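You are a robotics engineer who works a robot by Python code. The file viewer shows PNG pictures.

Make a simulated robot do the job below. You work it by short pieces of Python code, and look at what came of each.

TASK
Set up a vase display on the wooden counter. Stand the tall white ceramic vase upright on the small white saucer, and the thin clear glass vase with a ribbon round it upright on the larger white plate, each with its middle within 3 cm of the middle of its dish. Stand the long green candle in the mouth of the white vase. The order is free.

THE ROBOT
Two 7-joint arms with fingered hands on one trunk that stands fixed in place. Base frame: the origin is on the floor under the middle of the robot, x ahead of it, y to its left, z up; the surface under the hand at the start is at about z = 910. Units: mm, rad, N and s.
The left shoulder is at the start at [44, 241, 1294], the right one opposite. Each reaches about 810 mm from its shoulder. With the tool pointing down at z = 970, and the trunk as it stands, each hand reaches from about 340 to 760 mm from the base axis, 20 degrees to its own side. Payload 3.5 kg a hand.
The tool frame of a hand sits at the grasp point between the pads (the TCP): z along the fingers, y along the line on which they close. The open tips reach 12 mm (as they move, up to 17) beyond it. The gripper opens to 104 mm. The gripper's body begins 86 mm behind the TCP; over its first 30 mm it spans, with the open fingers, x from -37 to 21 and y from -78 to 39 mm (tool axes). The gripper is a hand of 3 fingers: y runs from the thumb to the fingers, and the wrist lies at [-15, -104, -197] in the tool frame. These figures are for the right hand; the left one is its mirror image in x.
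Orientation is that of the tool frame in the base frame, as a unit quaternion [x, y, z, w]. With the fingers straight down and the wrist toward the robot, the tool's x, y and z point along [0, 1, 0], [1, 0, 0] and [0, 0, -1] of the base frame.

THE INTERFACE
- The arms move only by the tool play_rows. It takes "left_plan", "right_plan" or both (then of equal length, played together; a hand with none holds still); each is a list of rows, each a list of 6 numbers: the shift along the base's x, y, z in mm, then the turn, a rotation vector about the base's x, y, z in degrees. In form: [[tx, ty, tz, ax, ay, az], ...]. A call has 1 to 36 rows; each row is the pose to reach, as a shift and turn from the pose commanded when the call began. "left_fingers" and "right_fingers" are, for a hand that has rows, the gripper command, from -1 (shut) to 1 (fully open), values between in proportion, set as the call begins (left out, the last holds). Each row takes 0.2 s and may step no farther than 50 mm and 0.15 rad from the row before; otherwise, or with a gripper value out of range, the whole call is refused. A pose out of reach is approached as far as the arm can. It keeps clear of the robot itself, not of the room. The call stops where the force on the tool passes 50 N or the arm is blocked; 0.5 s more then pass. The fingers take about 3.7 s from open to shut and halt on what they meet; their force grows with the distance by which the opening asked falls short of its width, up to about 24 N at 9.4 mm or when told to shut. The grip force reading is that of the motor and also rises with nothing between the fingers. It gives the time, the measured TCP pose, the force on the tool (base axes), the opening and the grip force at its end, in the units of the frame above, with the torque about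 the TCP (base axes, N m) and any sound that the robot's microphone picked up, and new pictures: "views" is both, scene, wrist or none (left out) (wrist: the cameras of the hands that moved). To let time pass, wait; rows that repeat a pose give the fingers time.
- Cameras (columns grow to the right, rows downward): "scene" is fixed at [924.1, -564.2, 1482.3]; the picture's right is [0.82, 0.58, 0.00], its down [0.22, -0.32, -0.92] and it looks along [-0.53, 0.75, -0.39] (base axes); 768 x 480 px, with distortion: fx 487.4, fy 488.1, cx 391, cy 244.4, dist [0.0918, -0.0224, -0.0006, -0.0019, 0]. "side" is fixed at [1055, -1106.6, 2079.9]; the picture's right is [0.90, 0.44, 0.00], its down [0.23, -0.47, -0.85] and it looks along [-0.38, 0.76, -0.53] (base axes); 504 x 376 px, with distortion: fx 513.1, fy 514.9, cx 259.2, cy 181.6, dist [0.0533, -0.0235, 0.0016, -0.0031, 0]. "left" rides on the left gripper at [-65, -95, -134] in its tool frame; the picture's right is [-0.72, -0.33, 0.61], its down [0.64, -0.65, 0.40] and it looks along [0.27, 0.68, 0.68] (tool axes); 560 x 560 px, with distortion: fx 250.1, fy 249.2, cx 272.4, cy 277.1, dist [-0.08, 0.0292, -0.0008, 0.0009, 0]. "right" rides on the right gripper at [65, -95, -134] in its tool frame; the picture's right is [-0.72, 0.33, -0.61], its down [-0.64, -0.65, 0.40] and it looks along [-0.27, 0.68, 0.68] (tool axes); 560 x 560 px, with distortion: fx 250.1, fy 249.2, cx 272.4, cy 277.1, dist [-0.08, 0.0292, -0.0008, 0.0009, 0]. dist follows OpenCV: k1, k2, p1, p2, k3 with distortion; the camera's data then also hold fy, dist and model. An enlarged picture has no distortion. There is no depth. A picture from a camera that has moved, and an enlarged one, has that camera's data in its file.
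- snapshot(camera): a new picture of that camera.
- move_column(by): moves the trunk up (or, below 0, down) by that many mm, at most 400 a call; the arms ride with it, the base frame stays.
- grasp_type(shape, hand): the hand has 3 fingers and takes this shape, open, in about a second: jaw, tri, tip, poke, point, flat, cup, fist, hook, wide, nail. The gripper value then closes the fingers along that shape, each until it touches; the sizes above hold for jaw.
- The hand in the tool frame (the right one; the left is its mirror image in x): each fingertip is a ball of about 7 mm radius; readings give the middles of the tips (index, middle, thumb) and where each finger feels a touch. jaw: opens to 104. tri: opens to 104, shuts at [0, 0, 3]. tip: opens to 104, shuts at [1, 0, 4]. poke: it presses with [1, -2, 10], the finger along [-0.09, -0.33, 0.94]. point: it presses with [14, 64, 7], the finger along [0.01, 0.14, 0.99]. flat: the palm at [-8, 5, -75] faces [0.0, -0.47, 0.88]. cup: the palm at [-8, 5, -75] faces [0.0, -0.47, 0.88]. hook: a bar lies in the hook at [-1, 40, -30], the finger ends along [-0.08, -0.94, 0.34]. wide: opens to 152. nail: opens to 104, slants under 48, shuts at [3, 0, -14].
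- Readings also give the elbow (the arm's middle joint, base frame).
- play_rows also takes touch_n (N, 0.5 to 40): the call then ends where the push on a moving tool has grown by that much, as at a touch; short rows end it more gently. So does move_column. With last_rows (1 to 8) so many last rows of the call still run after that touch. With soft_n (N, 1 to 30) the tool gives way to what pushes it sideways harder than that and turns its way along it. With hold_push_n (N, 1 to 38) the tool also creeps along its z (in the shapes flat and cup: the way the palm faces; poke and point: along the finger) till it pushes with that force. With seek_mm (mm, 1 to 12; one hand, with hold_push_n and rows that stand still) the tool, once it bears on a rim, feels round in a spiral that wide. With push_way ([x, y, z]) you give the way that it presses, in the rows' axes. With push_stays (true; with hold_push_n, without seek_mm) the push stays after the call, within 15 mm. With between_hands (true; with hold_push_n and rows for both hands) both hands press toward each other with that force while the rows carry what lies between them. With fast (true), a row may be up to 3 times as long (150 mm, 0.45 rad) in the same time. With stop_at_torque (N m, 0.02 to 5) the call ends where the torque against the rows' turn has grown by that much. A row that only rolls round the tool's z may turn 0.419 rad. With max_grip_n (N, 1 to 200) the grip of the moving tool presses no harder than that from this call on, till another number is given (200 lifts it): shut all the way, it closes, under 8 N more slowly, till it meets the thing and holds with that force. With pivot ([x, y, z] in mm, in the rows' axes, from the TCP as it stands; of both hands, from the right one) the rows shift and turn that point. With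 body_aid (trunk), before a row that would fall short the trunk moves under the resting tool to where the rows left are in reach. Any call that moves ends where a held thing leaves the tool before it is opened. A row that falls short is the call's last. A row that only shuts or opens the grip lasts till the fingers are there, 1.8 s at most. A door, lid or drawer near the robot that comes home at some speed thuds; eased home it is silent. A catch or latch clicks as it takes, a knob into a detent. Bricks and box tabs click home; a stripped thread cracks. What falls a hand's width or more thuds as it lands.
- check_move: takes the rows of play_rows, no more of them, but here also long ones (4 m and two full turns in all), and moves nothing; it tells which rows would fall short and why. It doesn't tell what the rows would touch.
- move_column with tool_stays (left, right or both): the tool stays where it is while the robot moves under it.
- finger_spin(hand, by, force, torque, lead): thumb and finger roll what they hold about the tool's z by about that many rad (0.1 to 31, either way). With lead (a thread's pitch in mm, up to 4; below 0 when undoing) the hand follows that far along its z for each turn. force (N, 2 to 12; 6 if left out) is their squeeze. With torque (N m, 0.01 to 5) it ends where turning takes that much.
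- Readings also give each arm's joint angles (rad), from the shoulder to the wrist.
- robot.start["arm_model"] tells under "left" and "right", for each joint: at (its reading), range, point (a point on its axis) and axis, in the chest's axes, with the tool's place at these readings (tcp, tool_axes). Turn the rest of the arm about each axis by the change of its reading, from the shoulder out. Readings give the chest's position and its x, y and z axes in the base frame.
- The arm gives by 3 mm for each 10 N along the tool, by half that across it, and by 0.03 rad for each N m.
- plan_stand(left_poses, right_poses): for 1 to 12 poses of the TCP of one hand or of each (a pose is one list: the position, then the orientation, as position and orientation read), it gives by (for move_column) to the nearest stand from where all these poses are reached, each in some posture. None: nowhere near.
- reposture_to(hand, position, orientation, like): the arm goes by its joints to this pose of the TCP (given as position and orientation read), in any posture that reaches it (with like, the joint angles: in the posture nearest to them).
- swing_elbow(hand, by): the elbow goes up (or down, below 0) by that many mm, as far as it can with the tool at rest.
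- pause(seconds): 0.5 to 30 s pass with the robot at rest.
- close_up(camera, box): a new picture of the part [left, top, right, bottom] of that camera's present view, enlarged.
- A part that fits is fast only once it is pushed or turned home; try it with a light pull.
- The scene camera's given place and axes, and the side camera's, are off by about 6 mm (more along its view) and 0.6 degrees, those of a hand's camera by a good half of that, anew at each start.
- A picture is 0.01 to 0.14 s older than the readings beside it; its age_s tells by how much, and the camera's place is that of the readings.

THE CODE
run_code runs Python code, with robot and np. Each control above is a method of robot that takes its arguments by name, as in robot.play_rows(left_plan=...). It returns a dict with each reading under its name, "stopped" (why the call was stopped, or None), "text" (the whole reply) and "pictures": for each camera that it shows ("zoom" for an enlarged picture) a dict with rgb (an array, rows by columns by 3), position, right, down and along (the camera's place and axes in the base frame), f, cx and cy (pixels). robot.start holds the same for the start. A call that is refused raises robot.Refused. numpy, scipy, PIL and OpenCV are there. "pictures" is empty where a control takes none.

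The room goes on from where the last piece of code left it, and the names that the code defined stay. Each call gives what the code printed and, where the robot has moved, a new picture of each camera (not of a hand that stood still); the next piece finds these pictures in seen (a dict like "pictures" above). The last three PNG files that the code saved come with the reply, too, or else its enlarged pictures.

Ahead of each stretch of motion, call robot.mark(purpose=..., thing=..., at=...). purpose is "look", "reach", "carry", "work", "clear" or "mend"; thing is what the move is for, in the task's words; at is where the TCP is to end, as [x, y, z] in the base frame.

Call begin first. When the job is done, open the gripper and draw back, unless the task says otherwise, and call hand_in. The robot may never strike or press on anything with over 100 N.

Request:
begin()

```text
The code runs in /workdir/runs/start0.
clock: 0.0
left_position: [289.1, 446.1, 1348.6]
left_orientation: [0.707, 0.707, -0.001, 0.0]
left_ft_force: [0.0, 0.3, 0.2]
left_torque: [-0.01, -0.01, 0.05]
left_finger_gap: 103.6
left_grip_force: 0.0
left_shape: jaw
left_fingertips: [[-5.7, 58.4, 2.7], [11.5, 59.1, 4.1], [1.1, -58.1, 1.6]]
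left_joint angles: [0.187, 1.538, 0.956, 1.995, 1.73, -1.974, 0.433]
left_elbow: [61.4, 544.9, 1308.2]
right_position: [437.5, 66.4, 1343.5]
right_orientation: [0.707, 0.707, 0.0, 0.0]
right_ft_force: [1.0, 0.0, -0.5]
right_torque: [0.02, 0.01, 0.0]
right_finger_gap: 103.6
right_grip_force: 0.0
right_shape: jaw
right_fingertips: [[5.8, 58.0, 2.1], [-11.1, 58.6, 3.8], [0.3, -59.2, 1.8]]
right_joint angles: [2.218, 0.012, -1.414, 1.415, -1.66, 1.716, -1.749]
right_elbow: [292.7, -215.9, 1463.7]
trunk travel left (down, up): [-389.0, 365.0]
chest position: [24.3, 0.8, 1294.2]
chest axes: [[0.9977, 0.0, -0.0672], [0.0, 1.0, 0.0], [0.0672, 0.0, 0.9977]]
at 0 s; pictures: scene, right, left, side
```

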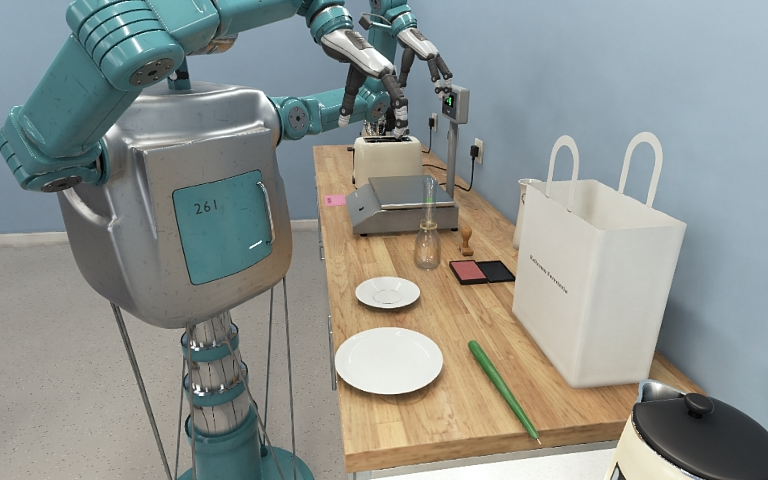

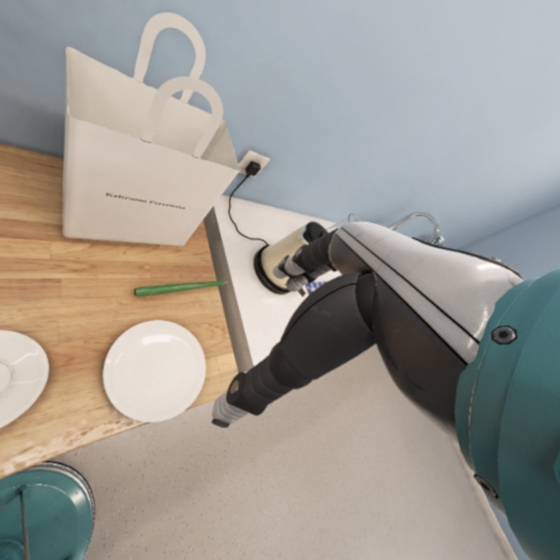

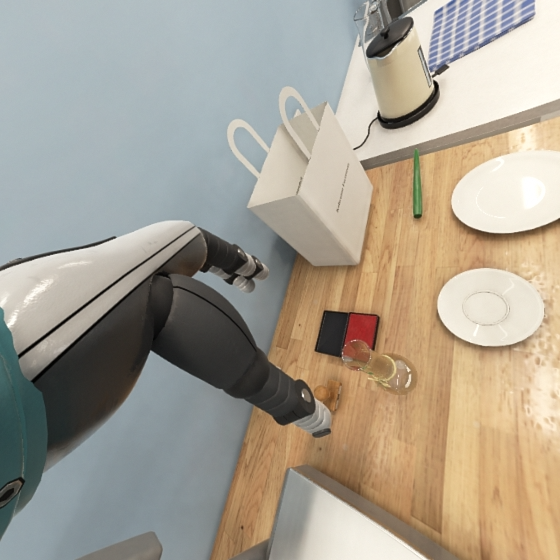

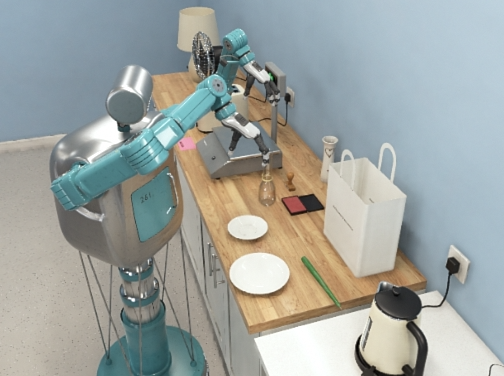

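```python
import json
print(robot.start.keys())
print(robot.start['text'])
print(robot.start['arm_model'])
for k,v in robot.start['pictures'].items():
    print(k, {a:(b if a!='rgb' else b.shape) for a,b in v.items()})
z1=robot.close_up(camera='side',box=[290,120,374,204])
z2=robot.close_up(camera='scene',box=[390,160,560,290])
z3=robot.close_up(camera='side',box=[210,120,380,320])
for z in (z1,z2,z3): print({a:(b if a!='rgb' else b.shape) for a,b in z['pictures']['zoom'].items()})
```

```text
dict_keys(['stopped', 'text', 'clock', 'left_position', 'left_orientation', 'left_ft_force', 'left_torque', 'left_finger_gap', 'left_grip_force', 'left_shape', 'left_fingertips', 'left_joint angles', 'left_elbow', 'right_position', 'right_orientation', 'right_ft_force', 'right_torque', 'right_finger_gap', 'right_grip_force', 'right_shape', 'right_fingertips', 'right_joint angles', 'right_elbow', 'trunk travel left (down, up)', 'chest position', 'chest axes', 'pictures', 'arm_model'])
clock: 0.0
left_position: [289.1, 446.1, 1348.6]
left_orientation: [0.707, 0.707, -0.001, 0.0]
left_ft_force: [0.0, 0.3, 0.2]
left_torque: [-0.01, -0.01, 0.05]
left_finger_gap: 103.6
left_grip_force: 0.0
left_shape: jaw
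left_fingertips: [[-5.7, 58.4, 2.7], [11.5, 59.1, 4.1], [1.1, -58.1, 1.6]]
left_joint angles: [0.187, 1.538, 0.956, 1.995, 1.73, -1.974, 0.433]
left_elbow: [61.4, 544.9, 1308.2]
right_position: [437.5, 66.4, 1343.5]
right_orientation: [0.707, 0.707, 0.0, 0.0]
right_ft_force: [1.0, 0.0, -0.5]
right_torque: [0.02, 0.01, 0.0]
right_finger_gap: 103.6
right_grip_force: 0.0
right_shape: jaw
right_fingertips: [[5.8, 58.0, 2.1], [-11.1, 58.6, 3.8], [0.3, -59.2, 1.8]]
right_joint angles: [2.218, 0.012, -1.414, 1.415, -1.66, 1.716, -1.749]
right_elbow: [292.7, -215.9, 1463.7]
trunk travel left (down, up): [-389.0, 365.0]
chest position: [24.3, 0.8, 1294.2]
chest axes: [[0.9977, 0.0, -0.0672], [0.0, 1.0, 0.0], [0.0672, 0.0, 0.9977]]
{'left': {'at': [0.18745, 1.53711, 0.95644, 1.99404, 1.72927, -1.97397, 0.43232], 'range': [[-1.15192, 2.96706], [-0.40143, 2.56563], [-2.56563, 2.56563], [0.03491, 2.51327], [-2.86234, 2.86234], [-2.00713, 2.00713], [-3.00197, 3.00197]], 'point': [[20.0, 173.5, 0.0], [20.0, 240.5, 0.0], [20.6, 330.9, -3.0], [33.8, 542.7, 16.2], [72.2, 534.9, 101.1], [143.2, 462.0, 260.7], [179.2, 461.9, 219.1]], 'axis': [[0.0, -1.0, 0.0], [0.9825, 0.0, 0.1863], [-0.0063, -0.9994, 0.0331], [0.9102, -0.0194, -0.4137], [-0.375, 0.3854, -0.8431], [-0.3172, -0.9079, -0.2739], [-0.6541, 0.0003, 0.7564]], 'slides': [False, False, False, False, False, False, False], 'tcp': [260.7, 446.8, 71.0], 'tool_axes': [[0.0003, 1.0, -0.0001], [0.9977, -0.0003, 0.0672], [0.0672, -0.0001, -0.9977]]}, 'right': {'at': [2.21884, 0.01257, -1.41302, 1.41633, -1.65998, 1.71531, -1.74952], 'range': [[-1.15192, 2.96706], [-0.40143, 2.56563], [-2.56563, 2.56563], [0.03491, 2.51327], [-2.86234, 2.86234], [-2.00713, 2.00713], [-3.00197, 3.00197]], 'point': [[20.0, -173.5, 0.0], [20.0, -240.5, 0.0], [92.1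, -241.7, 54.6], [258.0, -216.0, 185.9], [284.5, -133.9, 222.4], [291.8, 50.4, 264.8], [327.8, 50.4, 223.2]], 'axis': [[0.0, -1.0, 0.0], [0.6037, 0.0, -0.7972], [0.7972, -0.0126, 0.6036], [-0.5978, -0.1571, 0.7861], [0.0388, 0.9738, 0.2241], [-0.7443, 0.1778, -0.6437], [0.6541, 0.0, -0.7564]], 'slides': [False, False, False, False, False, False, False], 'tcp': [409.3, 65.5, 75.0], 'tool_axes': [[0.0, 1.0, 0.0001], [0.9977, 0.0, 0.0672], [0.0672, 0.0001, -0.9977]]}}
scene {'position': array([ 924.1, -564.2, 1482.3]), 'right': array([0.8156, 0.5787, 0.    ]), 'down': array([ 0.2242, -0.316 , -0.9219]), 'along': array([-0.5335,  0.7518, -0.3875]), 'f': 487.4, 'cx': 391.0, 'cy': 244.4, 'fy': 488.1, 'dist': array([ 0.0918, -0.0224, -0.0006, -0.0019,  0.    ]), 'model': 'radial', 'age_s': 0.099, 'rgb': (480, 768, 3)}
right {'position': array([ 343.8,  130.3, 1477.2]), 'right': array([ 0.3258, -0.7185,  0.6145]), 'down': array([-0.6528, -0.6411, -0.4036]), 'along': array([ 0.6839, -0.2696, -0.6779]), 'f': 250.1, 'cx': 272.4, 'cy': 277.1, 'fy': 249.2, 'dist': array([-0.08  ,  0.0292, -0.0008,  0.0009,  0.    ]), 'model': 'radial', 'age_s': 0.026, 'rgb': (560, 560, 3)}
left {'position': array([ 193.7,  382.7, 1482.7]), 'right': array([-0.3253, -0.7191, -0.614 ]), 'down': array([-0.6523,  0.6407, -0.4048]), 'along': array([ 0.6845,  0.2689, -0.6775]), 'f': 250.1, 'cx': 272.4, 'cy': 277.1, 'fy': 249.2, 'dist': array([-0.08  ,  0.0292, -0.0008,  0.0009,  0.    ]), 'model': 'radial', 'age_s': 0.049, 'rgb': (560, 560, 3)}
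side {'position': array([ 1055. , -1106.6,  2079.9]), 'right': array([0.897 , 0.4421, 0.    ]), 'down': array([ 0.2331, -0.473 , -0.8497]), 'along': array([-0.3756,  0.7621, -0.5273]), 'f': 513.1, 'cx': 259.2, 'cy': 181.6, 'fy': 514.9, 'dist': array([ 0.0533, -0.0235,  0.0016, -0.0031,  0.    ]), 'model': 'radial', 'age_s': 0.079, 'rgb': (376, 504, 3)}
{'position': array([ 1055. , -1106.6,  2079.9]), 'right': array([0.897 , 0.4421, 0.    ]), 'down': array([ 0.2331, -0.473 , -0.8497]), 'along': array([-0.3756,  0.7621, -0.5273]), 'f': 2307.6, 'cx': -75.3, 'cy': 276.0, 'age_s': 0.079, 'rgb': (376, 504, 3)}
{'position': array([ 924.1, -564.2, 1482.3]), 'right': array([0.8156, 0.5787, 0.    ]), 'down': array([ 0.2242, -0.316 , -0.9219]), 'along': array([-0.5335,  0.7518, -0.3875]), 'f': 1805.6, 'cx': 75.3, 'cy': 311.3, 'age_s': 0.099, 'rgb': (480, 768, 3)}
{'position': array([ 1055. , -1106.6,  2079.9]), 'right': array([0.897 , 0.4421, 0.    ]), 'down': array([ 0.2331, -0.473 , -0.8497]), 'along': array([-0.3756,  0.7621, -0.5273]), 'f': 972.1, 'cx': 184.0, 'cy': 116.2, 'age_s': 0.079, 'rgb': (376, 504, 3)}
at 0 s; pictures: 002_zoom.png, 003_zoom.png, 004_zoom.png
```

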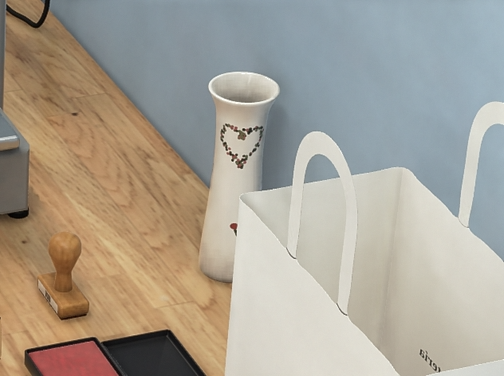

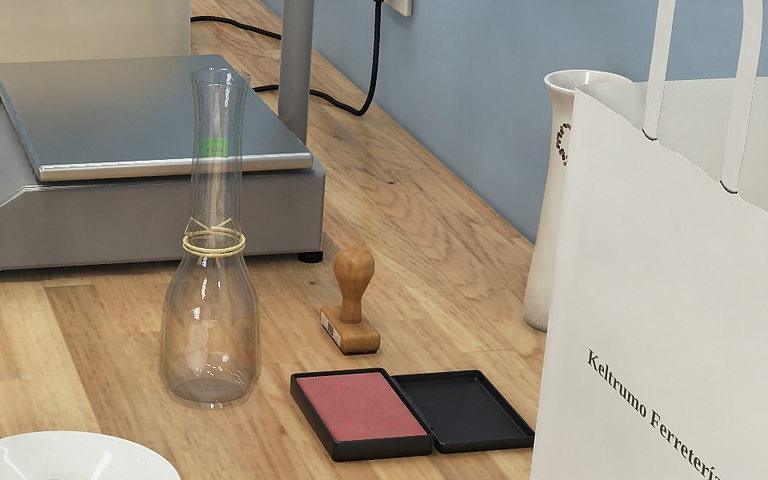

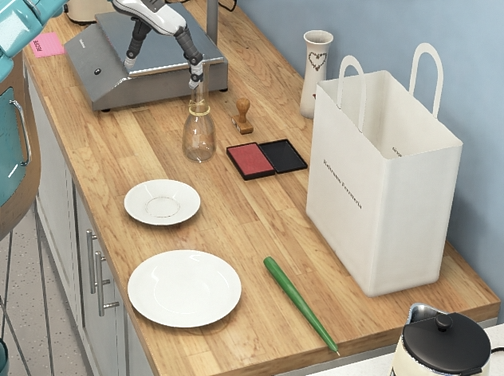

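```python
import cv2
from scipy.spatial.transform import Rotation as Rot
from PIL import Image, ImageDraw
np.set_printoptions(precision=1,suppress=True)
def camK(c):
    return np.array([[c['f'],0,c['cx']],[0,c.get('fy',c['f']),c['cy']],[0,0,1]]), np.array(c.get('dist',np.zeros(5)),float)
def ray(c,uv):
    K,d=camK(c)
    p=cv2.undistortPointsIter(np.array([[uv]],float),K,d,None,None,(3,50,1e-9))[0,0]
    v=p[0]*np.array(c['right'])+p[1]*np.array(c['down'])+np.array(c['along'])
    return np.array(c['position'],float), v/np.linalg.norm(v)
def onz(c,uv,z=910):
    o,v=ray(c,uv); return o+v*(z-o[2])/v[2]
def proj(c,P):
    K,d=camK(c)
    P=np.atleast_2d(np.array(P,float))-np.array(c['position'])
    Q=P@np.array([c['right'],c['down'],c['along']]).T
    return cv2.projectPoints(Q,np.zeros(3),np.zeros(3),K,d)[0][:,0]
def tri(*obs):
    A=np.zeros((3,3));b=np.zeros(3);rs=[]
    for c,uv in obs:
        o,v=ray(c,uv);M=np.eye(3)-np.outer(v,v);A+=M;b+=M@o;rs.append((o,M))
    p=np.linalg.solve(A,b)
    return p,[round(float(np.linalg.norm(M@(p-o))),1) for o,M in rs]
def zoom(cam,box): return robot.close_up(camera=cam,box=box)['pictures']['zoom']
S=robot.start['pictures']
Z1,Z2,Z3=[z['pictures']['zoom'] for z in (z1,z2,z3)]
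print('white top',tri((Z1,(244,87)),(Z2,(588,80))))
print('white base',onz(Z1,(230,264)))
print('glass base',tri((Z2,(210,385)),(Z3,(199,152)),(S['left'],(400,375))))
print('stamp top',tri((Z2,(353,262)),(Z1,(64,246))))
print('pad corner',tri((Z2,(291,376)),(Z3,(227,148)),(S['left'],(374,362))))
ZL1=zoom('left',[300,260,460,420])
ZL2=zoom('left',[380,130,560,360])
ZR1=zoom('right',[90,260,260,430])
```

```text
white top (array([ 495. ,  677.4, 1132.6]), [0.0, 0.0])
white base [477.4 734.9 910. ]
glass base (array([317.4, 456.9, 921.8]), [4.8, 4.7, 3.7])
stamp top (array([ 382.9,  543. , 1009.4]), [1.2, 1.2])
pad corner (array([366.8, 486.2, 929.3]), [6.6, 6.6, 7.2])
at 0 s; pictures: 005_zoom.png, 006_zoom.png, 007_zoom.png
```

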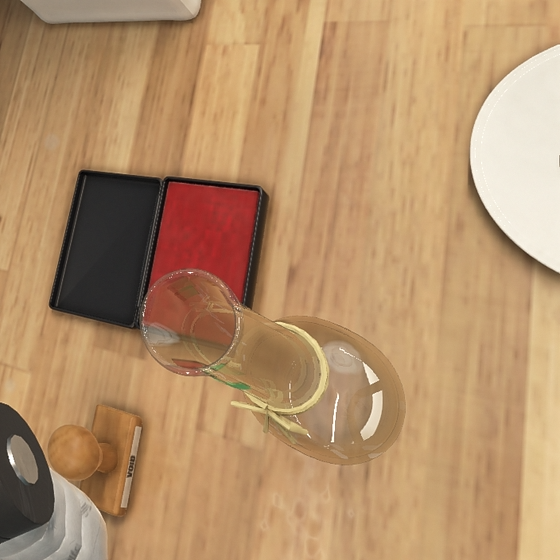

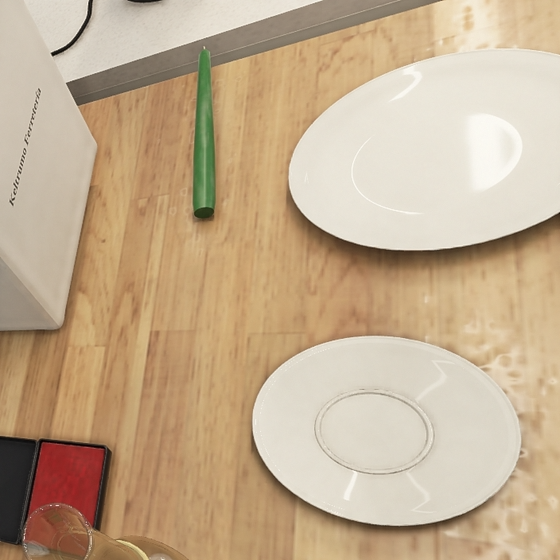

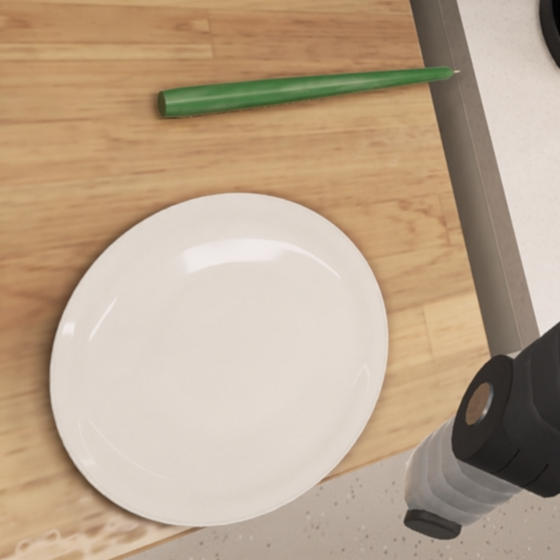

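```python
def topdown(c,z=910,x0=0,x1=900,y0=-300,y1=1000,s=0.8):
    W=int((y1-y0)*s);H=int((x1-x0)*s)
    yy,xx=np.meshgrid(y1-np.arange(W)/s,x1-np.arange(H)/s)
    P=np.stack([xx,yy,np.full_like(xx,z)],-1).reshape(-1,3)
    uv=proj(c,P).reshape(H,W,2).astype(np.float32)
    Q=(P-c['position'])@np.array([c['right'],c['down'],c['along']]).T
    bad=(Q[:,2]<=0)|(np.hypot(Q[:,0],Q[:,1])>1.7*Q[:,2])
    uv[bad.reshape(H,W)]=-10
    im=cv2.remap(np.asarray(c['rgb']),uv[...,0],uv[...,1],cv2.INTER_LINEAR)
    for x in range(x0,x1,100):
        r=int((x1-x)*s);cv2.line(im,(0,r),(W,r),(0,0,255),1);cv2.putText(im,str(x),(2,r-2),0,0.4,(255,0,0),1)
    for y in range(y0,y1,100):
        q=int((y1-y)*s);cv2.line(im,(q,0),(q,H),(0,0,255),1);cv2.putText(im,str(y),(q+2,12),0,0.4,(255,0,0),1)
    return im
for k in ('scene','left','side'):
    Image.fromarray(topdown(S[k])).save(f'td_{k}.png')
```

```text
at 0 s; pictures: td_scene.png, td_left.png, td_side.png
```

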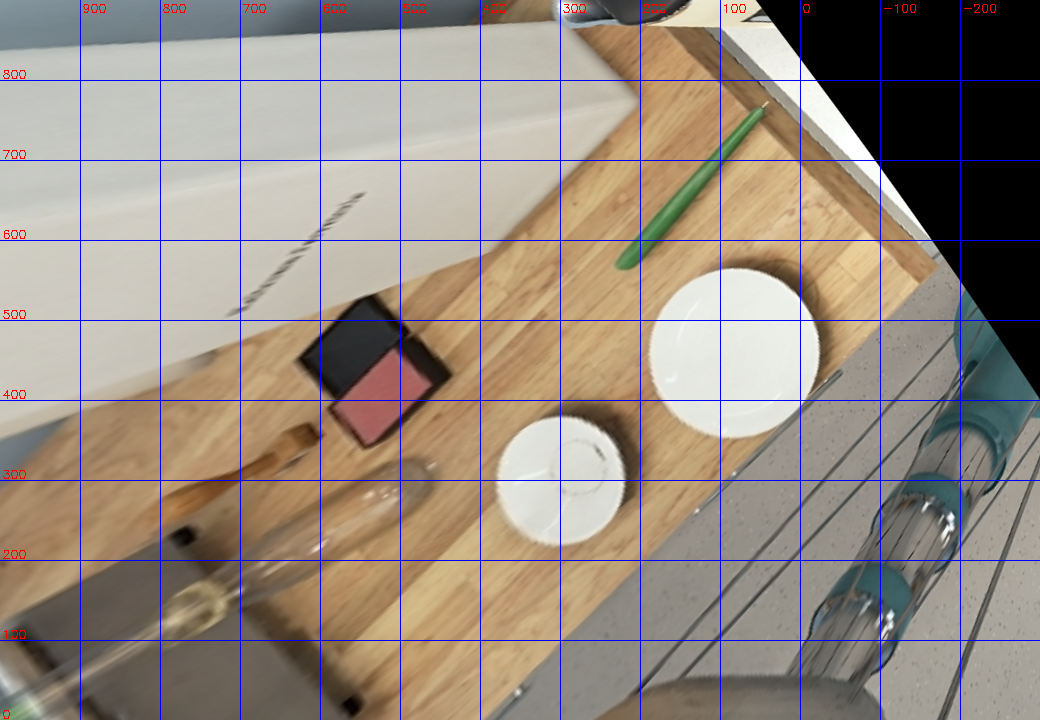

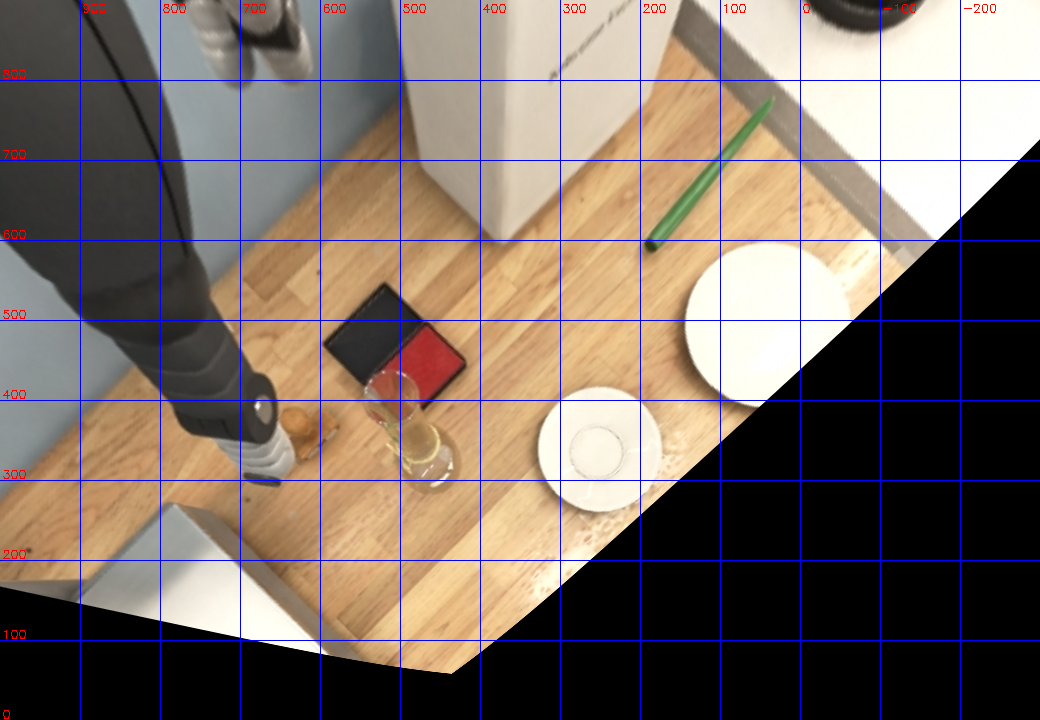

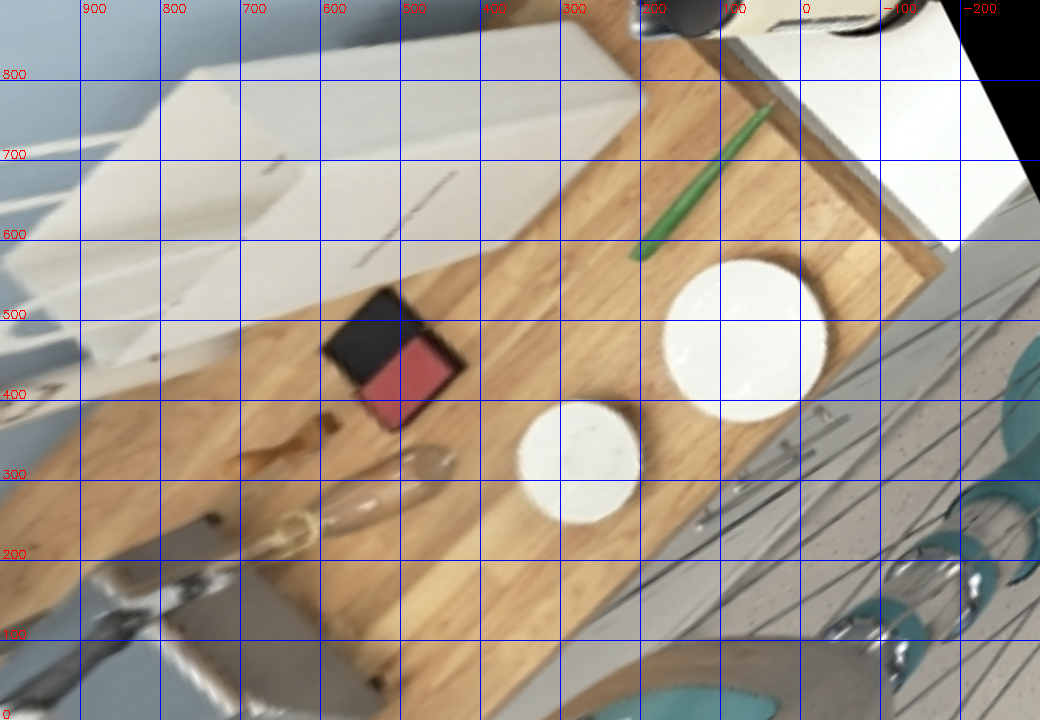

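```python
ZS1=zoom('scene',[325,265,565,455])
ZS2=zoom('scene',[325,55,465,145])
ZD1=zoom('side',[220,205,350,315])
```

```text
at 0 s; pictures: 008_zoom.png, 009_zoom.png, 010_zoom.png
```

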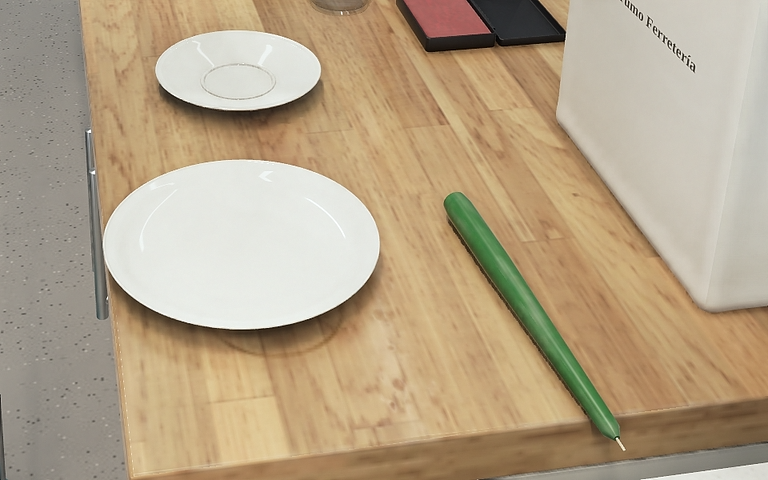

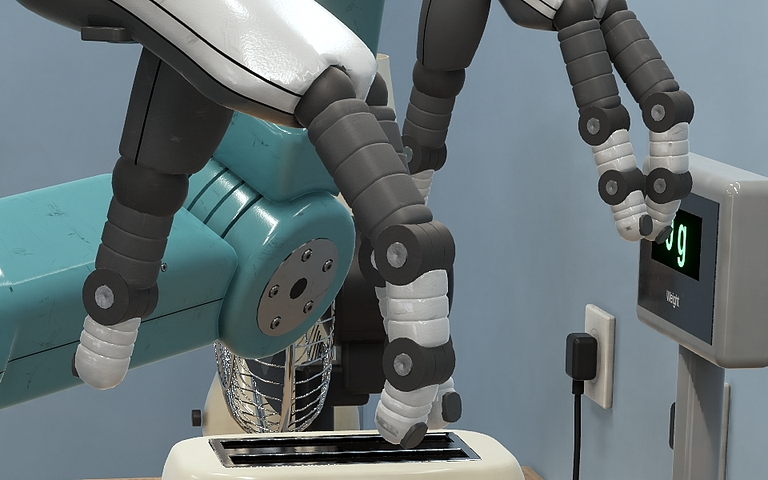

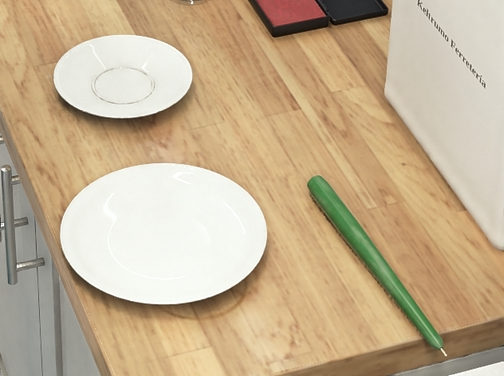

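```python
ZD2=zoom('side',[240,140,340,215])
ZD3=zoom('side',[215,70,315,175])
ZR2=zoom('right',[0,0,280,280])
```

```text
at 0 s; pictures: 011_zoom.png, 012_zoom.png, 013_zoom.png
```

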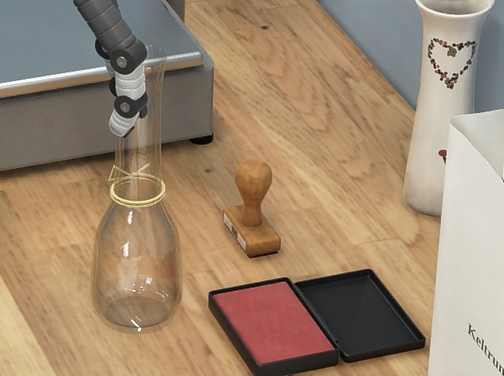

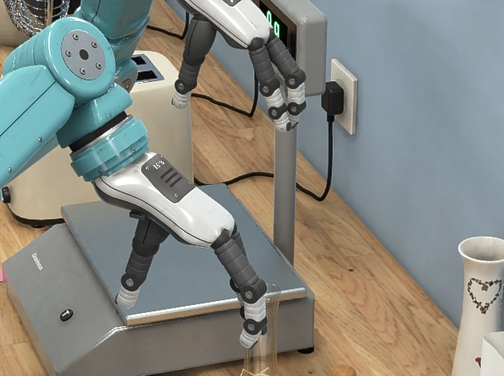

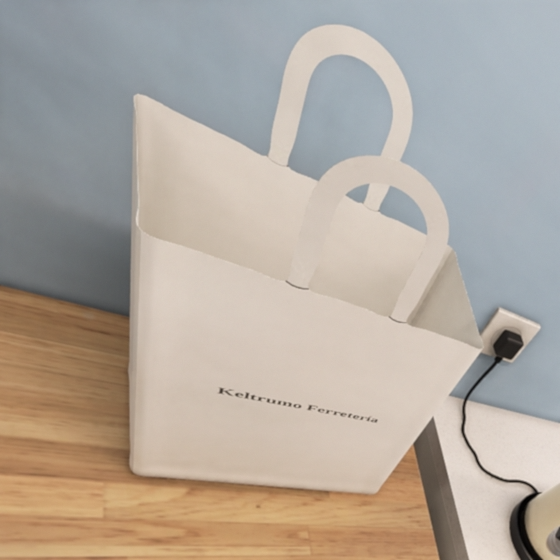

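```python
from scipy.optimize import least_squares
st=robot.start
def tipsW(r,h):
    R=Rot.from_quat(r[h+'_orientation']).as_matrix()
    return np.array(r[h+'_position'])+np.array(r[h+'_fingertips'])@R.T
TR=tipsW(st,'right');TL=tipsW(st,'left')
for c in (ZS2,ZD3): print(proj(c,TR),proj(c,TL))
def rimpts(c,seed,thr=45):
    im=np.asarray(c['rgb']).astype(int)
    m=((im.max(-1)-im.min(-1))<thr*0.7)&(im.min(-1)>150)
    m=cv2.morphologyEx(m.astype(np.uint8),cv2.MORPH_OPEN,np.ones((5,5)))
    n,l=cv2.connectedComponents(m)
    k=(l==l[seed[1],seed[0]]).astype(np.uint8)
    ct=max(cv2.findContours(k,cv2.RETR_EXTERNAL,cv2.CHAIN_APPROX_NONE)[0],key=len)[:,0].astype(float)
    H,W=k.shape
    ct=ct[(ct[:,0]>1)&(ct[:,0]<W-2)&(ct[:,1]>1)&(ct[:,1]<H-2)]
    # ransac ellipse
    best=None;rng=np.random.default_rng(0)
    for i in range(400):
        e=cv2.fitEllipse(ct[rng.choice(len(ct),7,replace=False)].astype(np.float32))
        (cx,cy),(a,b),an=e
        if not min(a,b)>10: continue
        t=np.radians(an);d=ct-[cx,cy]
        u=d@[np.cos(t),np.sin(t)];v=d@[-np.sin(t),np.cos(t)]
        er=np.abs(np.hypot(u/(a/2),v/(b/2))-1)*min(a,b)/2
        if best is None or (er<1).sum()>best.sum(): best=er<1
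    p=ct[best]; return p[np.linspace(0,len(p)-1,24).astype(int)]
feat={
'padA':[('scene',Z2,(291,374)),('side',ZD2,(209,292))],
'padB':[('scene',Z2,(334,445)),('side',ZD2,(253,367)),('left',ZL1,(263,186))],
'padC':[('scene',Z2,(481,370)),('side',ZD2,(370,268)),('left',ZL1,(49,308))],
'padD':[('side',ZD2,(427,340)),('left',ZL1,(80,169))],
'stamp':[('scene',Z2,(354,266)),('side',ZD2,(254,178)),('left',ZL1,(74,452))],
'gtop':[('scene',Z2,(220,77)),('left',ZL1,(190,322))],
'gring':[('scene',Z2,(214,242)),('side',ZD2,(137,190)),('left',ZL1,(283,367))],
'wick':[('scene',ZS1,(624,450)),('side',ZD1,(446,356)),('left',ZL2,(204,46)),('right',ZR1,(460,71))],
'cbase':[('scene',ZS1,(455,203)),('side',ZD1,(316,184)),('left',ZL2,(204,212)),('right',ZR1,(162,104))],
'sring':[('scene',ZS1,(238,81)),('side',ZD1,(123,85)),('left',ZL2,(374,430))],
'wtop':[('scene',Z2,(588,80)),('side',Z1,(244,87))],
'bagTFL':[('scene',Z2,(576,87)),('side',Z1,(240,196)),('right',ZR2,(139,229)),('left',S['left'],(247,207))],
'bagTBL':[('side',Z1,(403,167)),('right',ZR2,(135,94))],
'bagTFR':[('scene',S['scene'],(602,232)),('side',Z3,(384,165)),('right',ZR2,(481,350))],
'hF1':[('scene',Z2,(650,137)),('side',Z1,(292,255)),('right',ZR2,(297,287))],
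'hF2':[('scene',Z2,(729,190)),('side',Z1,(343,312)),('right',ZR2,(398,321))],
}
feat['bagTFL']=feat['bagTFL'][:3]+[('left',S['left'],(297,194))]
feat['bagTBL']+= [('left',S['left'],(247,207))]
known=[('scene',ZS2,(100,370),TR[2]),('scene',ZS2,(398,428),TR[1]),('scene',ZS2,(632,226),TL[0]),
('side',ZD3,(126,301),TR[2]),('side',ZD3,(247,341),TR[1]),('side',ZD3,(180,102),TL[2]),('side',ZD3,(281,123),TL[0])]
rims={'saucer':[('scene',ZS1,rimpts(ZS1,(180,70))),('side',ZD1,rimpts(ZD1,(70,70))),('left',ZL2,rimpts(ZL2,(280,430)))],
'plate':[('scene',ZS1,rimpts(ZS1,(240,240))),('side',ZD1,rimpts(ZD1,(160,230))),('left',ZL2,rimpts(ZL2,(400,160))),('right',ZR1,rimpts(ZR1,(220,360)))]}
cams=['scene','side','left','right']
def corr(c,p):
    R=Rot.from_rotvec(np.radians(p[3:])).as_matrix()
    d=dict(c);d['position']=np.array(c['position'])+p[:3]
    for k in ('right','down','along'): d[k]=R@np.array(c[k])
    return d
fn=list(feat)
x0=np.concatenate([np.zeros(24)]+[tri(*[(c,uv) for _,c,uv in feat[n]])[0] for n in fn]+[[330,260,930,75],[485,50,930,100]])
def res(x):
    cp={n:x[6*i:6*i+6] for i,n in enumerate(cams)}
    r=[]
    for n in cams:
        s=1 if n in('scene','side') else .55
        r+=list(cp[n][:3]/(5*s))+list(cp[n][3:]/(0.4*s))
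    def e(n,c,uv,P,sg):
        o,v=ray(corr(c,cp[n]),uv);d=P-o
        return list((d-v*(d@v))/sg)
    for i,f in enumerate(fn):
        for n,c,uv in feat[f]: r+=e(n,c,uv,x[24+3*i:27+3*i],3 if f.startswith('bag') else 1.3)
    for n,c,uv,P in known: r+=e(n,c,uv,P,2.)
    for j,k in enumerate(rims):
        q=x[24+3*len(fn)+4*j:][:4]
        for n,c,pts in rims[k]:
            cc=corr(c,cp[n])
            r+=[(np.linalg.norm(onz(cc,uv,q[2])[:2]-q[:2])-q[3])/3 for uv in pts]
    return np.array(r)
sol=least_squares(res,x0,loss='soft_l1');x=sol.x
CP={n:x[6*i:6*i+6] for i,n in enumerate(cams)}
F={f:x[24+3*i:27+3*i] for i,f in enumerate(fn)}
print(sol.cost,np.abs(sol.fun).max())
for k,v in CP.items(): print(k,np.round(v,2).tolist())
for k,v in F.items(): print(k,v)
print(x[-8:])
```

```text
[[427.1 434.1]
 [395.3 449.4]
 [102.2 395.1]] [[626.5 253.3]
 [648.2 252.9]
 [406.8 230.3]]
[[254.6 325.4]
 [246.2 336.7]
 [124.7 297.3]] [[280.5 124.7]
 [288.4 120. ]
 [179.5 100.9]]
16.374930055317705 1.8187822784969179
scene [-1.92, 3.22, -3.02, -0.28, -0.29, 0.06]
side [0.07, 1.35, 3.95, -0.08, -0.01, 0.05]
left [3.09, -1.91, -0.09, -0.23, -0.12, -0.24]
right [-1.12, 2.13, 4.95, 0.23, 0.03, 0.07]
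padA [369.2 485.4 928. ]
padB [443.8 409.3 925.9]
padC [469.  589.3 918.8]
padD [546.5 511.2 919.6]
stamp [358.  598.9 971.3]
gtop [ 319.4  454.5 1146.2]
gring [ 319.5  453.5 1028.1]
wick [777.9  26.4 916.3]
cbase [587.4 185.4 923.2]
sring [336.4 249.6 918.5]
wtop [ 477.8  725.7 1107.9]
bagTFL [ 595.2  368.8 1206.7]
bagTBL [ 693.5  465.9 1207.1]
bagTFR [ 779.1  182.5 1202.6]
hF1 [ 658.   302.7 1206.2]
hF2 [ 714.6  245.5 1206.3]
[336.  250.4 931.9  74.  485.3  47.6 932.3  99. ]
at 0 s; pictures: none, as the robot has not moved
```

```python
C=lambda n,c: corr(c,CP[n])
def prof(c,axis,pairs):
    out=[]
    for (u1,u2,v) in pairs:
        ps=[]
        for u in (u1,u2):
            o,d=ray(c,(u,v));t=((np.array(axis)-o[:2])@d[:2])/(d[:2]@d[:2]);ps.append(o+t*d)
        out.append([*(ps[0]+ps[1])/2,np.linalg.norm(ps[0]-ps[1])])
    return np.array(out)
print('glass\n',prof(C('scene',Z2),(319.4,454),[(190,251,77),(194,245,105),(194,242,150),(191,241,200),(187,243,250),(168,256,290),(161,262,340),(161,261,372),(168,252,390)]))
print('glass foot front',onz(C('scene',Z2),(209,409),911))
print('white\n',prof(C('side',Z1),(478,726),[(209,280,87),(214,270,105),(216,266,120),(215,263,150),(211,262,185)]))
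print('white foot',[onz(C('side',Z1),p,911) for p in [(200,266),(205,275),(215,280),(230,282)]],[onz(C('scene',Z2),p,911) for p in [(524,318),(532,327),(546,332)]])
print('wall',[onz(C('left',S['left']),p,911) for p in [(297,254),(268,350),(243,420),(208,558)]],[onz(C('scene',Z2),p,911) for p in [(313,49),(534,245)]],[onz(C('side',Z1),p,911) for p in [(60,20),(209,187)]])
print('front',[onz(C('scene',ZS1),p,911) for p in [(80,0),(131,478)]],'end',[onz(C('scene',ZS1),p,911) for p in [(131,476),(767,396)]],[onz(C('right',ZR1),p,911) for p in [(410,0),(490,350)]])
print('display',tri((C('scene',S['scene']),(458,124)),(C('side',ZD3),(303,97))))
def Rtool(zv,yv):
    z=np.array(zv,float);z/=np.linalg.norm(z);y=np.array(yv,float);y-=z*(y@z);y/=np.linalg.norm(y)
    return np.column_stack([np.cross(y,z),y,z])
Q=lambda R: Rot.from_matrix(R).as_quat().tolist()
cb=F['cbase'];cd=F['wick']-cb;print(np.linalg.norm(cd));cd/=np.linalg.norm(cd)
cn=np.array([-cd[1],cd[0],0]);cn/=np.linalg.norm(cn)
Rc=Rtool([0,0,-1],cn)
for s in (60,100,140,180,205):
    p=cb+s*cd
    for h in ('left','right'):
        r=robot.plan_stand(**{h+'_poses':[p.tolist()+Q(Rc)]})
        print(s,h,r['text'])
```

```text
glass
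 [[ 320.4  454.2 1146.6   40.8]
 [ 320.3  454.2 1127.1   34.4]
 [ 320.3  454.3 1095.2   32.7]
 [ 320.1  454.1 1059.    34.4]
 [ 320.6  454.3 1022.1   39. ]
 [ 319.8  453.3  992.    61.9]
 [ 320.7  453.5  953.5   71.8]
 [ 321.   453.7  928.4   71.7]
 [ 320.6  453.8  913.9   60.5]]
glass foot front [333.3 432.  911. ]
white
 [[ 478.7  725.6 1108.1   64.8]
 [ 477.8  725.6 1089.3   51.4]
 [ 477.9  725.7 1073.5   46.1]
 [ 478.3  725.8 1041.8   44.6]
 [ 478.6  725.9 1004.2   47.8]]
white foot [array([451.1, 718.2, 911. ]), array([461.3, 704.8, 911. ]), array([473. , 700.4, 911. ]), array([487.2, 703.4, 911. ])] [array([451.3, 716.3, 911. ]), array([463.4, 703.1, 911. ]), array([476.1, 700.3, 911. ])]
wall [array([781.1, 489.4, 911. ]), array([561.2, 718.8, 911. ]), array([430. , 874.3, 911. ]), array([ 197.1, 1084.3,  911. ])] [array([ -78.9, 1344.3,  911. ]), array([395.2, 873.8, 911. ])] [array([ 111. , 1162.2,  911. ]), array([405.1, 867.5, 911. ])]
front [array([ 93.2, 304.3, 911. ]), array([ 551.6, -154.5,  911. ])] end [array([ 550.7, -153.3,  911. ]), array([834. , 127.5, 911. ])] [array([808.4, 100.1, 911. ]), array([ 585.5, -121.5,  911. ])]
display (array([ 225.3,  765.3, 1233.1]), [0.6, 0.6])
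248.2214057495741
60 left by: -100.0
60 right by: -300.0
100 left by: None
100 right by: -300.0
140 left by: -300.0
140 right by: None
180 left by: None
180 right by: None
205 left by: None
205 right by: None
at 0 s; pictures: scene, side
```

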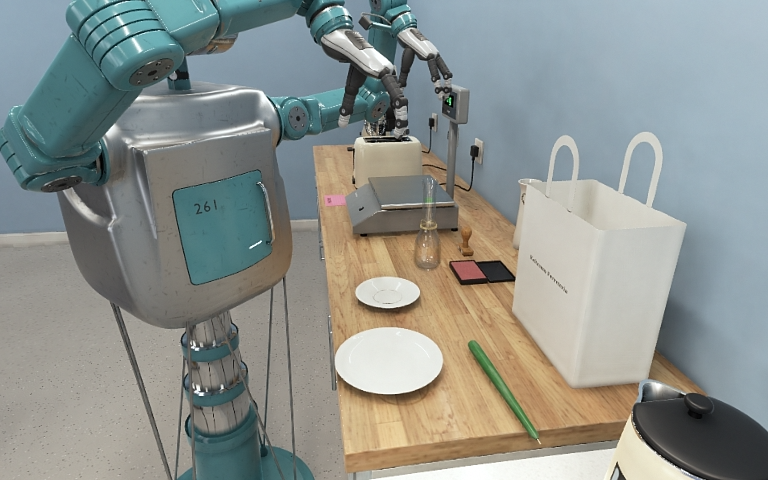

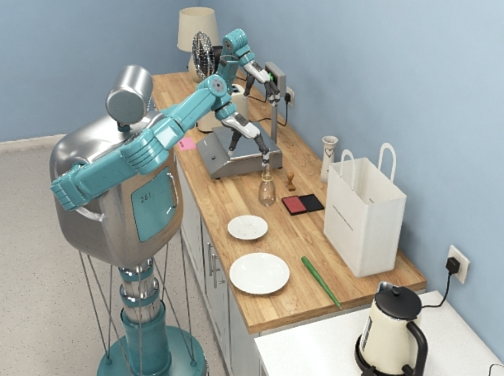

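```python
from scipy.interpolate import CubicSpline, PchipInterpolator
from scipy.spatial.transform import Slerp
AM=robot.start['arm_model']
cur=dict(robot.start)
def fk(h,q,r=None):
    r=r or cur
    m=AM[h];R=np.eye(3);t=np.zeros(3);pts=[]
    for i in range(7):
        p=np.array(m['point'][i]);a=np.array(m['axis'][i]);a=a/np.linalg.norm(a)
        pts.append(R@p+t)
        Ri=cv2.Rodrigues(a*(q[i]-m['at'][i]))[0]
        t=R@(p-Ri@p)+t;R=R@Ri
    A=np.array(r['chest axes']).T;o=np.array(r['chest position'])
    return A@(R@np.array(m['tcp'])+t)+o, A@R@np.array(m['tool_axes']).T, np.array(pts)@A.T+o
for h in ('left','right'):
    p,R,pts=fk(h,cur[h+'_joint angles']);print(p,pts[3],pts[5],Q(R))
def ik(h,p,R,q0,w=0.02):
    lo,hi=np.array(AM[h]['range']).T
    q0=np.clip(q0,lo+1e-4,hi-1e-4)
    def f(q):
        a,B,_=fk(h,q)
        return np.concatenate([(a-p)/100,Rot.from_matrix(B@R.T).as_rotvec()*2,w*(q-q0)])
    s=least_squares(f,q0,bounds=(lo,hi),max_nfev=30)
    return s.x,np.linalg.norm(s.fun[:6])*100
cmd={h:(np.array(cur[h+'_position'],float),Rot.from_quat(cur[h+'_orientation']).as_matrix()) for h in ('left','right')}
def Rside(h,az,pitch):
    a,b=np.radians([az,pitch]);z=[np.cos(a)*np.cos(b),np.sin(a)*np.cos(b),-np.sin(b)]
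    y=np.array([-np.sin(a),np.cos(a),0])*(1 if h=='left' else -1)
    return Rtool(z,y)
def Rdown(az): return Rtool([0,0,-1],[np.cos(np.radians(az)),np.sin(np.radians(az)),0])
from scipy.ndimage import gaussian_filter1d
def path(h,wps,v=36,w=0.11,n=None,blend=25,start=None,ramp=3):
    """polyline through wps with rounded corners and eased speed; returns poses, one for each row"""
    W=[start or cmd[h]]+[(np.array(p,float),R) for p,R in wps]
    P=np.array([a for a,_ in W]);Rs=Rot.from_matrix(np.array([b for _,b in W]))
    L=np.maximum(np.maximum(np.linalg.norm(np.diff(P,axis=0),axis=1),(Rs[1:]*Rs[:-1].inv()).magnitude()*v/w),1e-3)
    s=np.r_[0,np.cumsum(L)];N=600;u=np.linspace(0,s[-1],N)
    X=np.column_stack([np.interp(u,s,P[:,i]) for i in range(3)]);q=Slerp(s,Rs)(np.clip(u,0,s[-1])).as_quat()
    for i in range(1,N):
        if q[i]@q[i-1]<0:q[i]*=-1
    D=np.c_[X,q]
    if len(W)>2 and blend>0:
        E=np.r_[2*D[0]-D[:0:-1],D,2*D[-1]-D[-2::-1]]
        D=gaussian_filter1d(E,blend/(s[-1]/N),axis=0)[N-1:2*N-1]
    n=n or int(np.ceil(s[-1]/v))+ramp
    k=np.arange(n)+0.5;sp=np.minimum(1,np.minimum(k,n-k)/ramp);c=np.cumsum(sp)/sp.sum()*s[-1]
    O=np.column_stack([np.interp(c,u,D[:,i]) for i in range(7)])
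    return [(o[:3],Rot.from_quat(o[3:]).as_matrix()) for o in O]
def rows(h,ps,base=None):
    p0,R0=base or cmd[h]
    return [np.r_[p-p0,np.degrees(Rot.from_matrix(R@R0.T).as_rotvec())].round(3).tolist() for p,R in ps]
def show(r,hs=('left','right')):
    print('t',r['clock'],'stopped',r['stopped'],'chest',r.get('chest position'))
    for h in hs:
        print(' ',{k[len(h)+1:]:v for k,v in r.items() if k.startswith(h+'_')})
def meas(h): return np.array(cur[h+'_position'],float),Rot.from_quat(cur[h+'_orientation']).as_matrix()
def play(left=None,right=None,**kw):
    global cur
    pl={h:p for h,p in (('left',left),('right',right)) if p}
    r=robot.play_rows(**{h+'_plan':rows(h,p) for h,p in pl.items()},**kw)
    cur={**cur,**r}
    for h,p in pl.items():
        cmd[h]=p[-1] if not r['stopped'] else meas(h)
    print(r['text'])
    for h in pl: print(h,'cmd-meas',cmd[h][0]-meas(h)[0],np.degrees(Rot.from_matrix(cmd[h][1]@meas(h)[1].T).as_rotvec()))
    return r
def check(left=None,right=None):
    pl={h:p for h,p in (('left',left),('right',right)) if p}
    r=robot.check_move(**{h+'_plan':rows(h,p) for h,p in pl.items()});print(r['text']);return r
def sim(h,ps,q=None,every=4):
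    q=np.array(cur[h+'_joint angles']) if q is None else q
    for i,(p,R) in enumerate(ps):
        q,e=ik(h,p,R,q)
        if i%every==every-1 or i==len(ps)-1:
            pts=fk(h,q)[2];print(i,p,'err %.1f'%e,'elb',pts[3],'wr',pts[5],q.round(2).tolist())
    return q
# candle profile
def candleprof(c,z=920):
    im=np.asarray(c['rgb']).astype(int);m=(im[...,1]>im[...,0]+8)&(im[...,1]>im[...,2]+8)
    vs,us=np.nonzero(m);P=np.array([onz(c,(u,v),z) for u,v in zip(us,vs)])
    s=(P-cb)@cd;t=(P-cb)@cn
    for a in (15,40,70,100,130,160,190,210,225,232):
        k=abs(s-a)<2
        if k.any(): print(a,'w %.1f mid %.1f'%(np.ptp(t[k]),(t[k].max()+t[k].min())/2),end=' | ')
    print(s.min(),s.max())
candleprof(C('scene',ZS1));candleprof(C('left',ZL2))
Rpick=Rot.from_rotvec(-cn*np.radians(12)).as_matrix()@Rc
print(Rpick.round(2).tolist())
Pp=cb+85*cd
pre=Pp-Rpick[:,2]*75
pL=path('left',[(pre+[-25,20,70],Rpick),(pre,Rpick)])
pR=path('right',[([590,-60,1345],Rdown(15))],n=len(pL))
print(len(pL));check(pL,pR);check(pL+[(Pp,Rpick)])
q=sim('left',pL+[(Pp,Rpick)]);qr=sim('right',pR,every=8)
```

```text
[ 289.1  447.3 1347.4] [  59.1  543.5 1308.3] [ 184.9  462.3 1544.7] [0.7073554652262181, 0.7068576177776054, -9.690453116998088e-05, -0.0007379795940660244]
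[ 438.    66.1 1341. ] [ 294.3 -215.  1462.1] [ 333.8   51.4 1538.4] [0.707809650285132, 0.7064029216046566, -0.0006023459059332607, -0.0002202068442046083]
15 w 22.1 mid 2.7 | 40 w 22.3 mid 2.2 | 70 w 22.0 mid 1.6 | 100 w 20.5 mid 1.0 | 130 w 19.1 mid 0.4 | 160 w 16.7 mid -0.1 | 190 w 15.4 mid -0.7 | 210 w 14.2 mid -1.1 | 225 w 13.8 mid -1.5 | 232 w 13.1 mid -1.7 | -18.469393111968195 242.12251701750347
15 w 19.3 mid 1.0 | 40 w 18.6 mid 0.5 | 70 w 18.9 mid 0.4 | 100 w 17.3 mid 0.3 | 130 w 14.7 mid 0.7 | 160 w 12.9 mid 0.6 | 190 w 12.1 mid -0.0 | 210 w 12.3 mid -0.1 | 225 w 10.3 mid -0.1 | 232 w 10.3 mid -0.1 | -2.70597672830385 238.83088094325498
[[-0.75, 0.64, 0.16], [0.63, 0.77, -0.13], [-0.21, 0.0, -0.98]]
20
left hand would fall short: row 15, 16, 17, 18, 19, 20 (row 15: joint 1, 2 at its end (1 is at the shoulder); short by 27.0 mm and 0.052 rad; another posture of the arm reaches the last pose; with body_aid the robot looks for a place from which the rows are in reach)
left fingertips at the last pose, as now bent (base frame): [[683.0, 182.0, 992.0], [671.0, 193.0, 988.0], [603.0, 96.0, 992.0]]
right fingertips at the last pose, as now bent (base frame): [[645.0, -40.0, 1341.0], [650.0, -56.0, 1340.0], [533.0, -76.0, 1342.0]]
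left hand would fall short: row 15, 16, 17, 18, 19, 20, 21 (row 15: joint 1, 2 at its end (1 is at the shoulder); short by 27.0 mm and 0.052 rad; another posture of the arm reaches the last pose; with body_aid the robot looks for a place from which the rows are in reach)
left fingertips at the last pose, as now bent (base frame): [[695.0, 172.0, 919.0], [683.0, 183.0, 915.0], [615.0, 86.0, 919.0]]
3 [ 344.3  397.9 1300.6] err 0.0 elb [  64.4  542.1 1322.7] wr [ 235.4  404.1 1495.8] [0.05, 1.6, 0.82, 2.17, 1.62, -1.71, 0.75]
7 [ 432.5  320.9 1223.7] err 0.0 elb [ 121.2  508.5 1413.1] wr [ 319.3  311.  1416.3] [-0.35, 1.99, 0.72, 2.22, 1.4, -1.28, 1.4]
11 [ 520.8  243.8 1146.8] err 0.0 elb [ 241.5  417.8 1440.2] wr [ 407.1  217.1 1337.6] [-0.78, 2.45, 0.8, 1.98, 1.25, -1.15, 1.97]
15 [ 607.3  168.4 1068. ] err 46.9 elb [ 299.4  385.3 1369.7] wr [ 463.7  183.4 1267.2] [-1.15, 2.57, 0.99, 1.71, 1.09, -1.11, 2.2]
19 [640.7 140.9 994.2] err 104.0 elb [ 299.2  388.  1365.4] wr [ 462.2  212.1 1221.3] [-1.15, 2.57, 0.82, 1.71, 1.0, -0.84, 2.34]
20 [652.7 130.9 920.8] err 151.3 elb [ 298.7  390.3 1362.4] wr [ 452.9  235.3 1187.9] [-1.15, 2.57, 0.68, 1.72, 0.91, -0.68, 2.46]
7 [ 495.8   18.1 1344.1] err 0.0 elb [ 305.1 -255.3 1446.2] wr [ 393.4   -7.4 1541.3] [2.16, 0.15, -1.42, 1.36, -1.7, 1.61, -2.02]
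15 [ 567.6  -41.4 1344.8] err 0.0 elb [ 313.2 -280.8 1426.2] wr [ 469.   -79.2 1542. ] [2.08, 0.23, -1.42, 1.15, -1.7, 1.49, -2.42]
19 [ 590.  -60. 1345.] err 0.0 elb [ 315.5 -281.1 1421.4] wr [ 493.  -101.6 1542.3] [2.06, 0.23, -1.41, 1.04, -1.69, 1.46, -2.56]
at 0 s; pictures: scene, side
```

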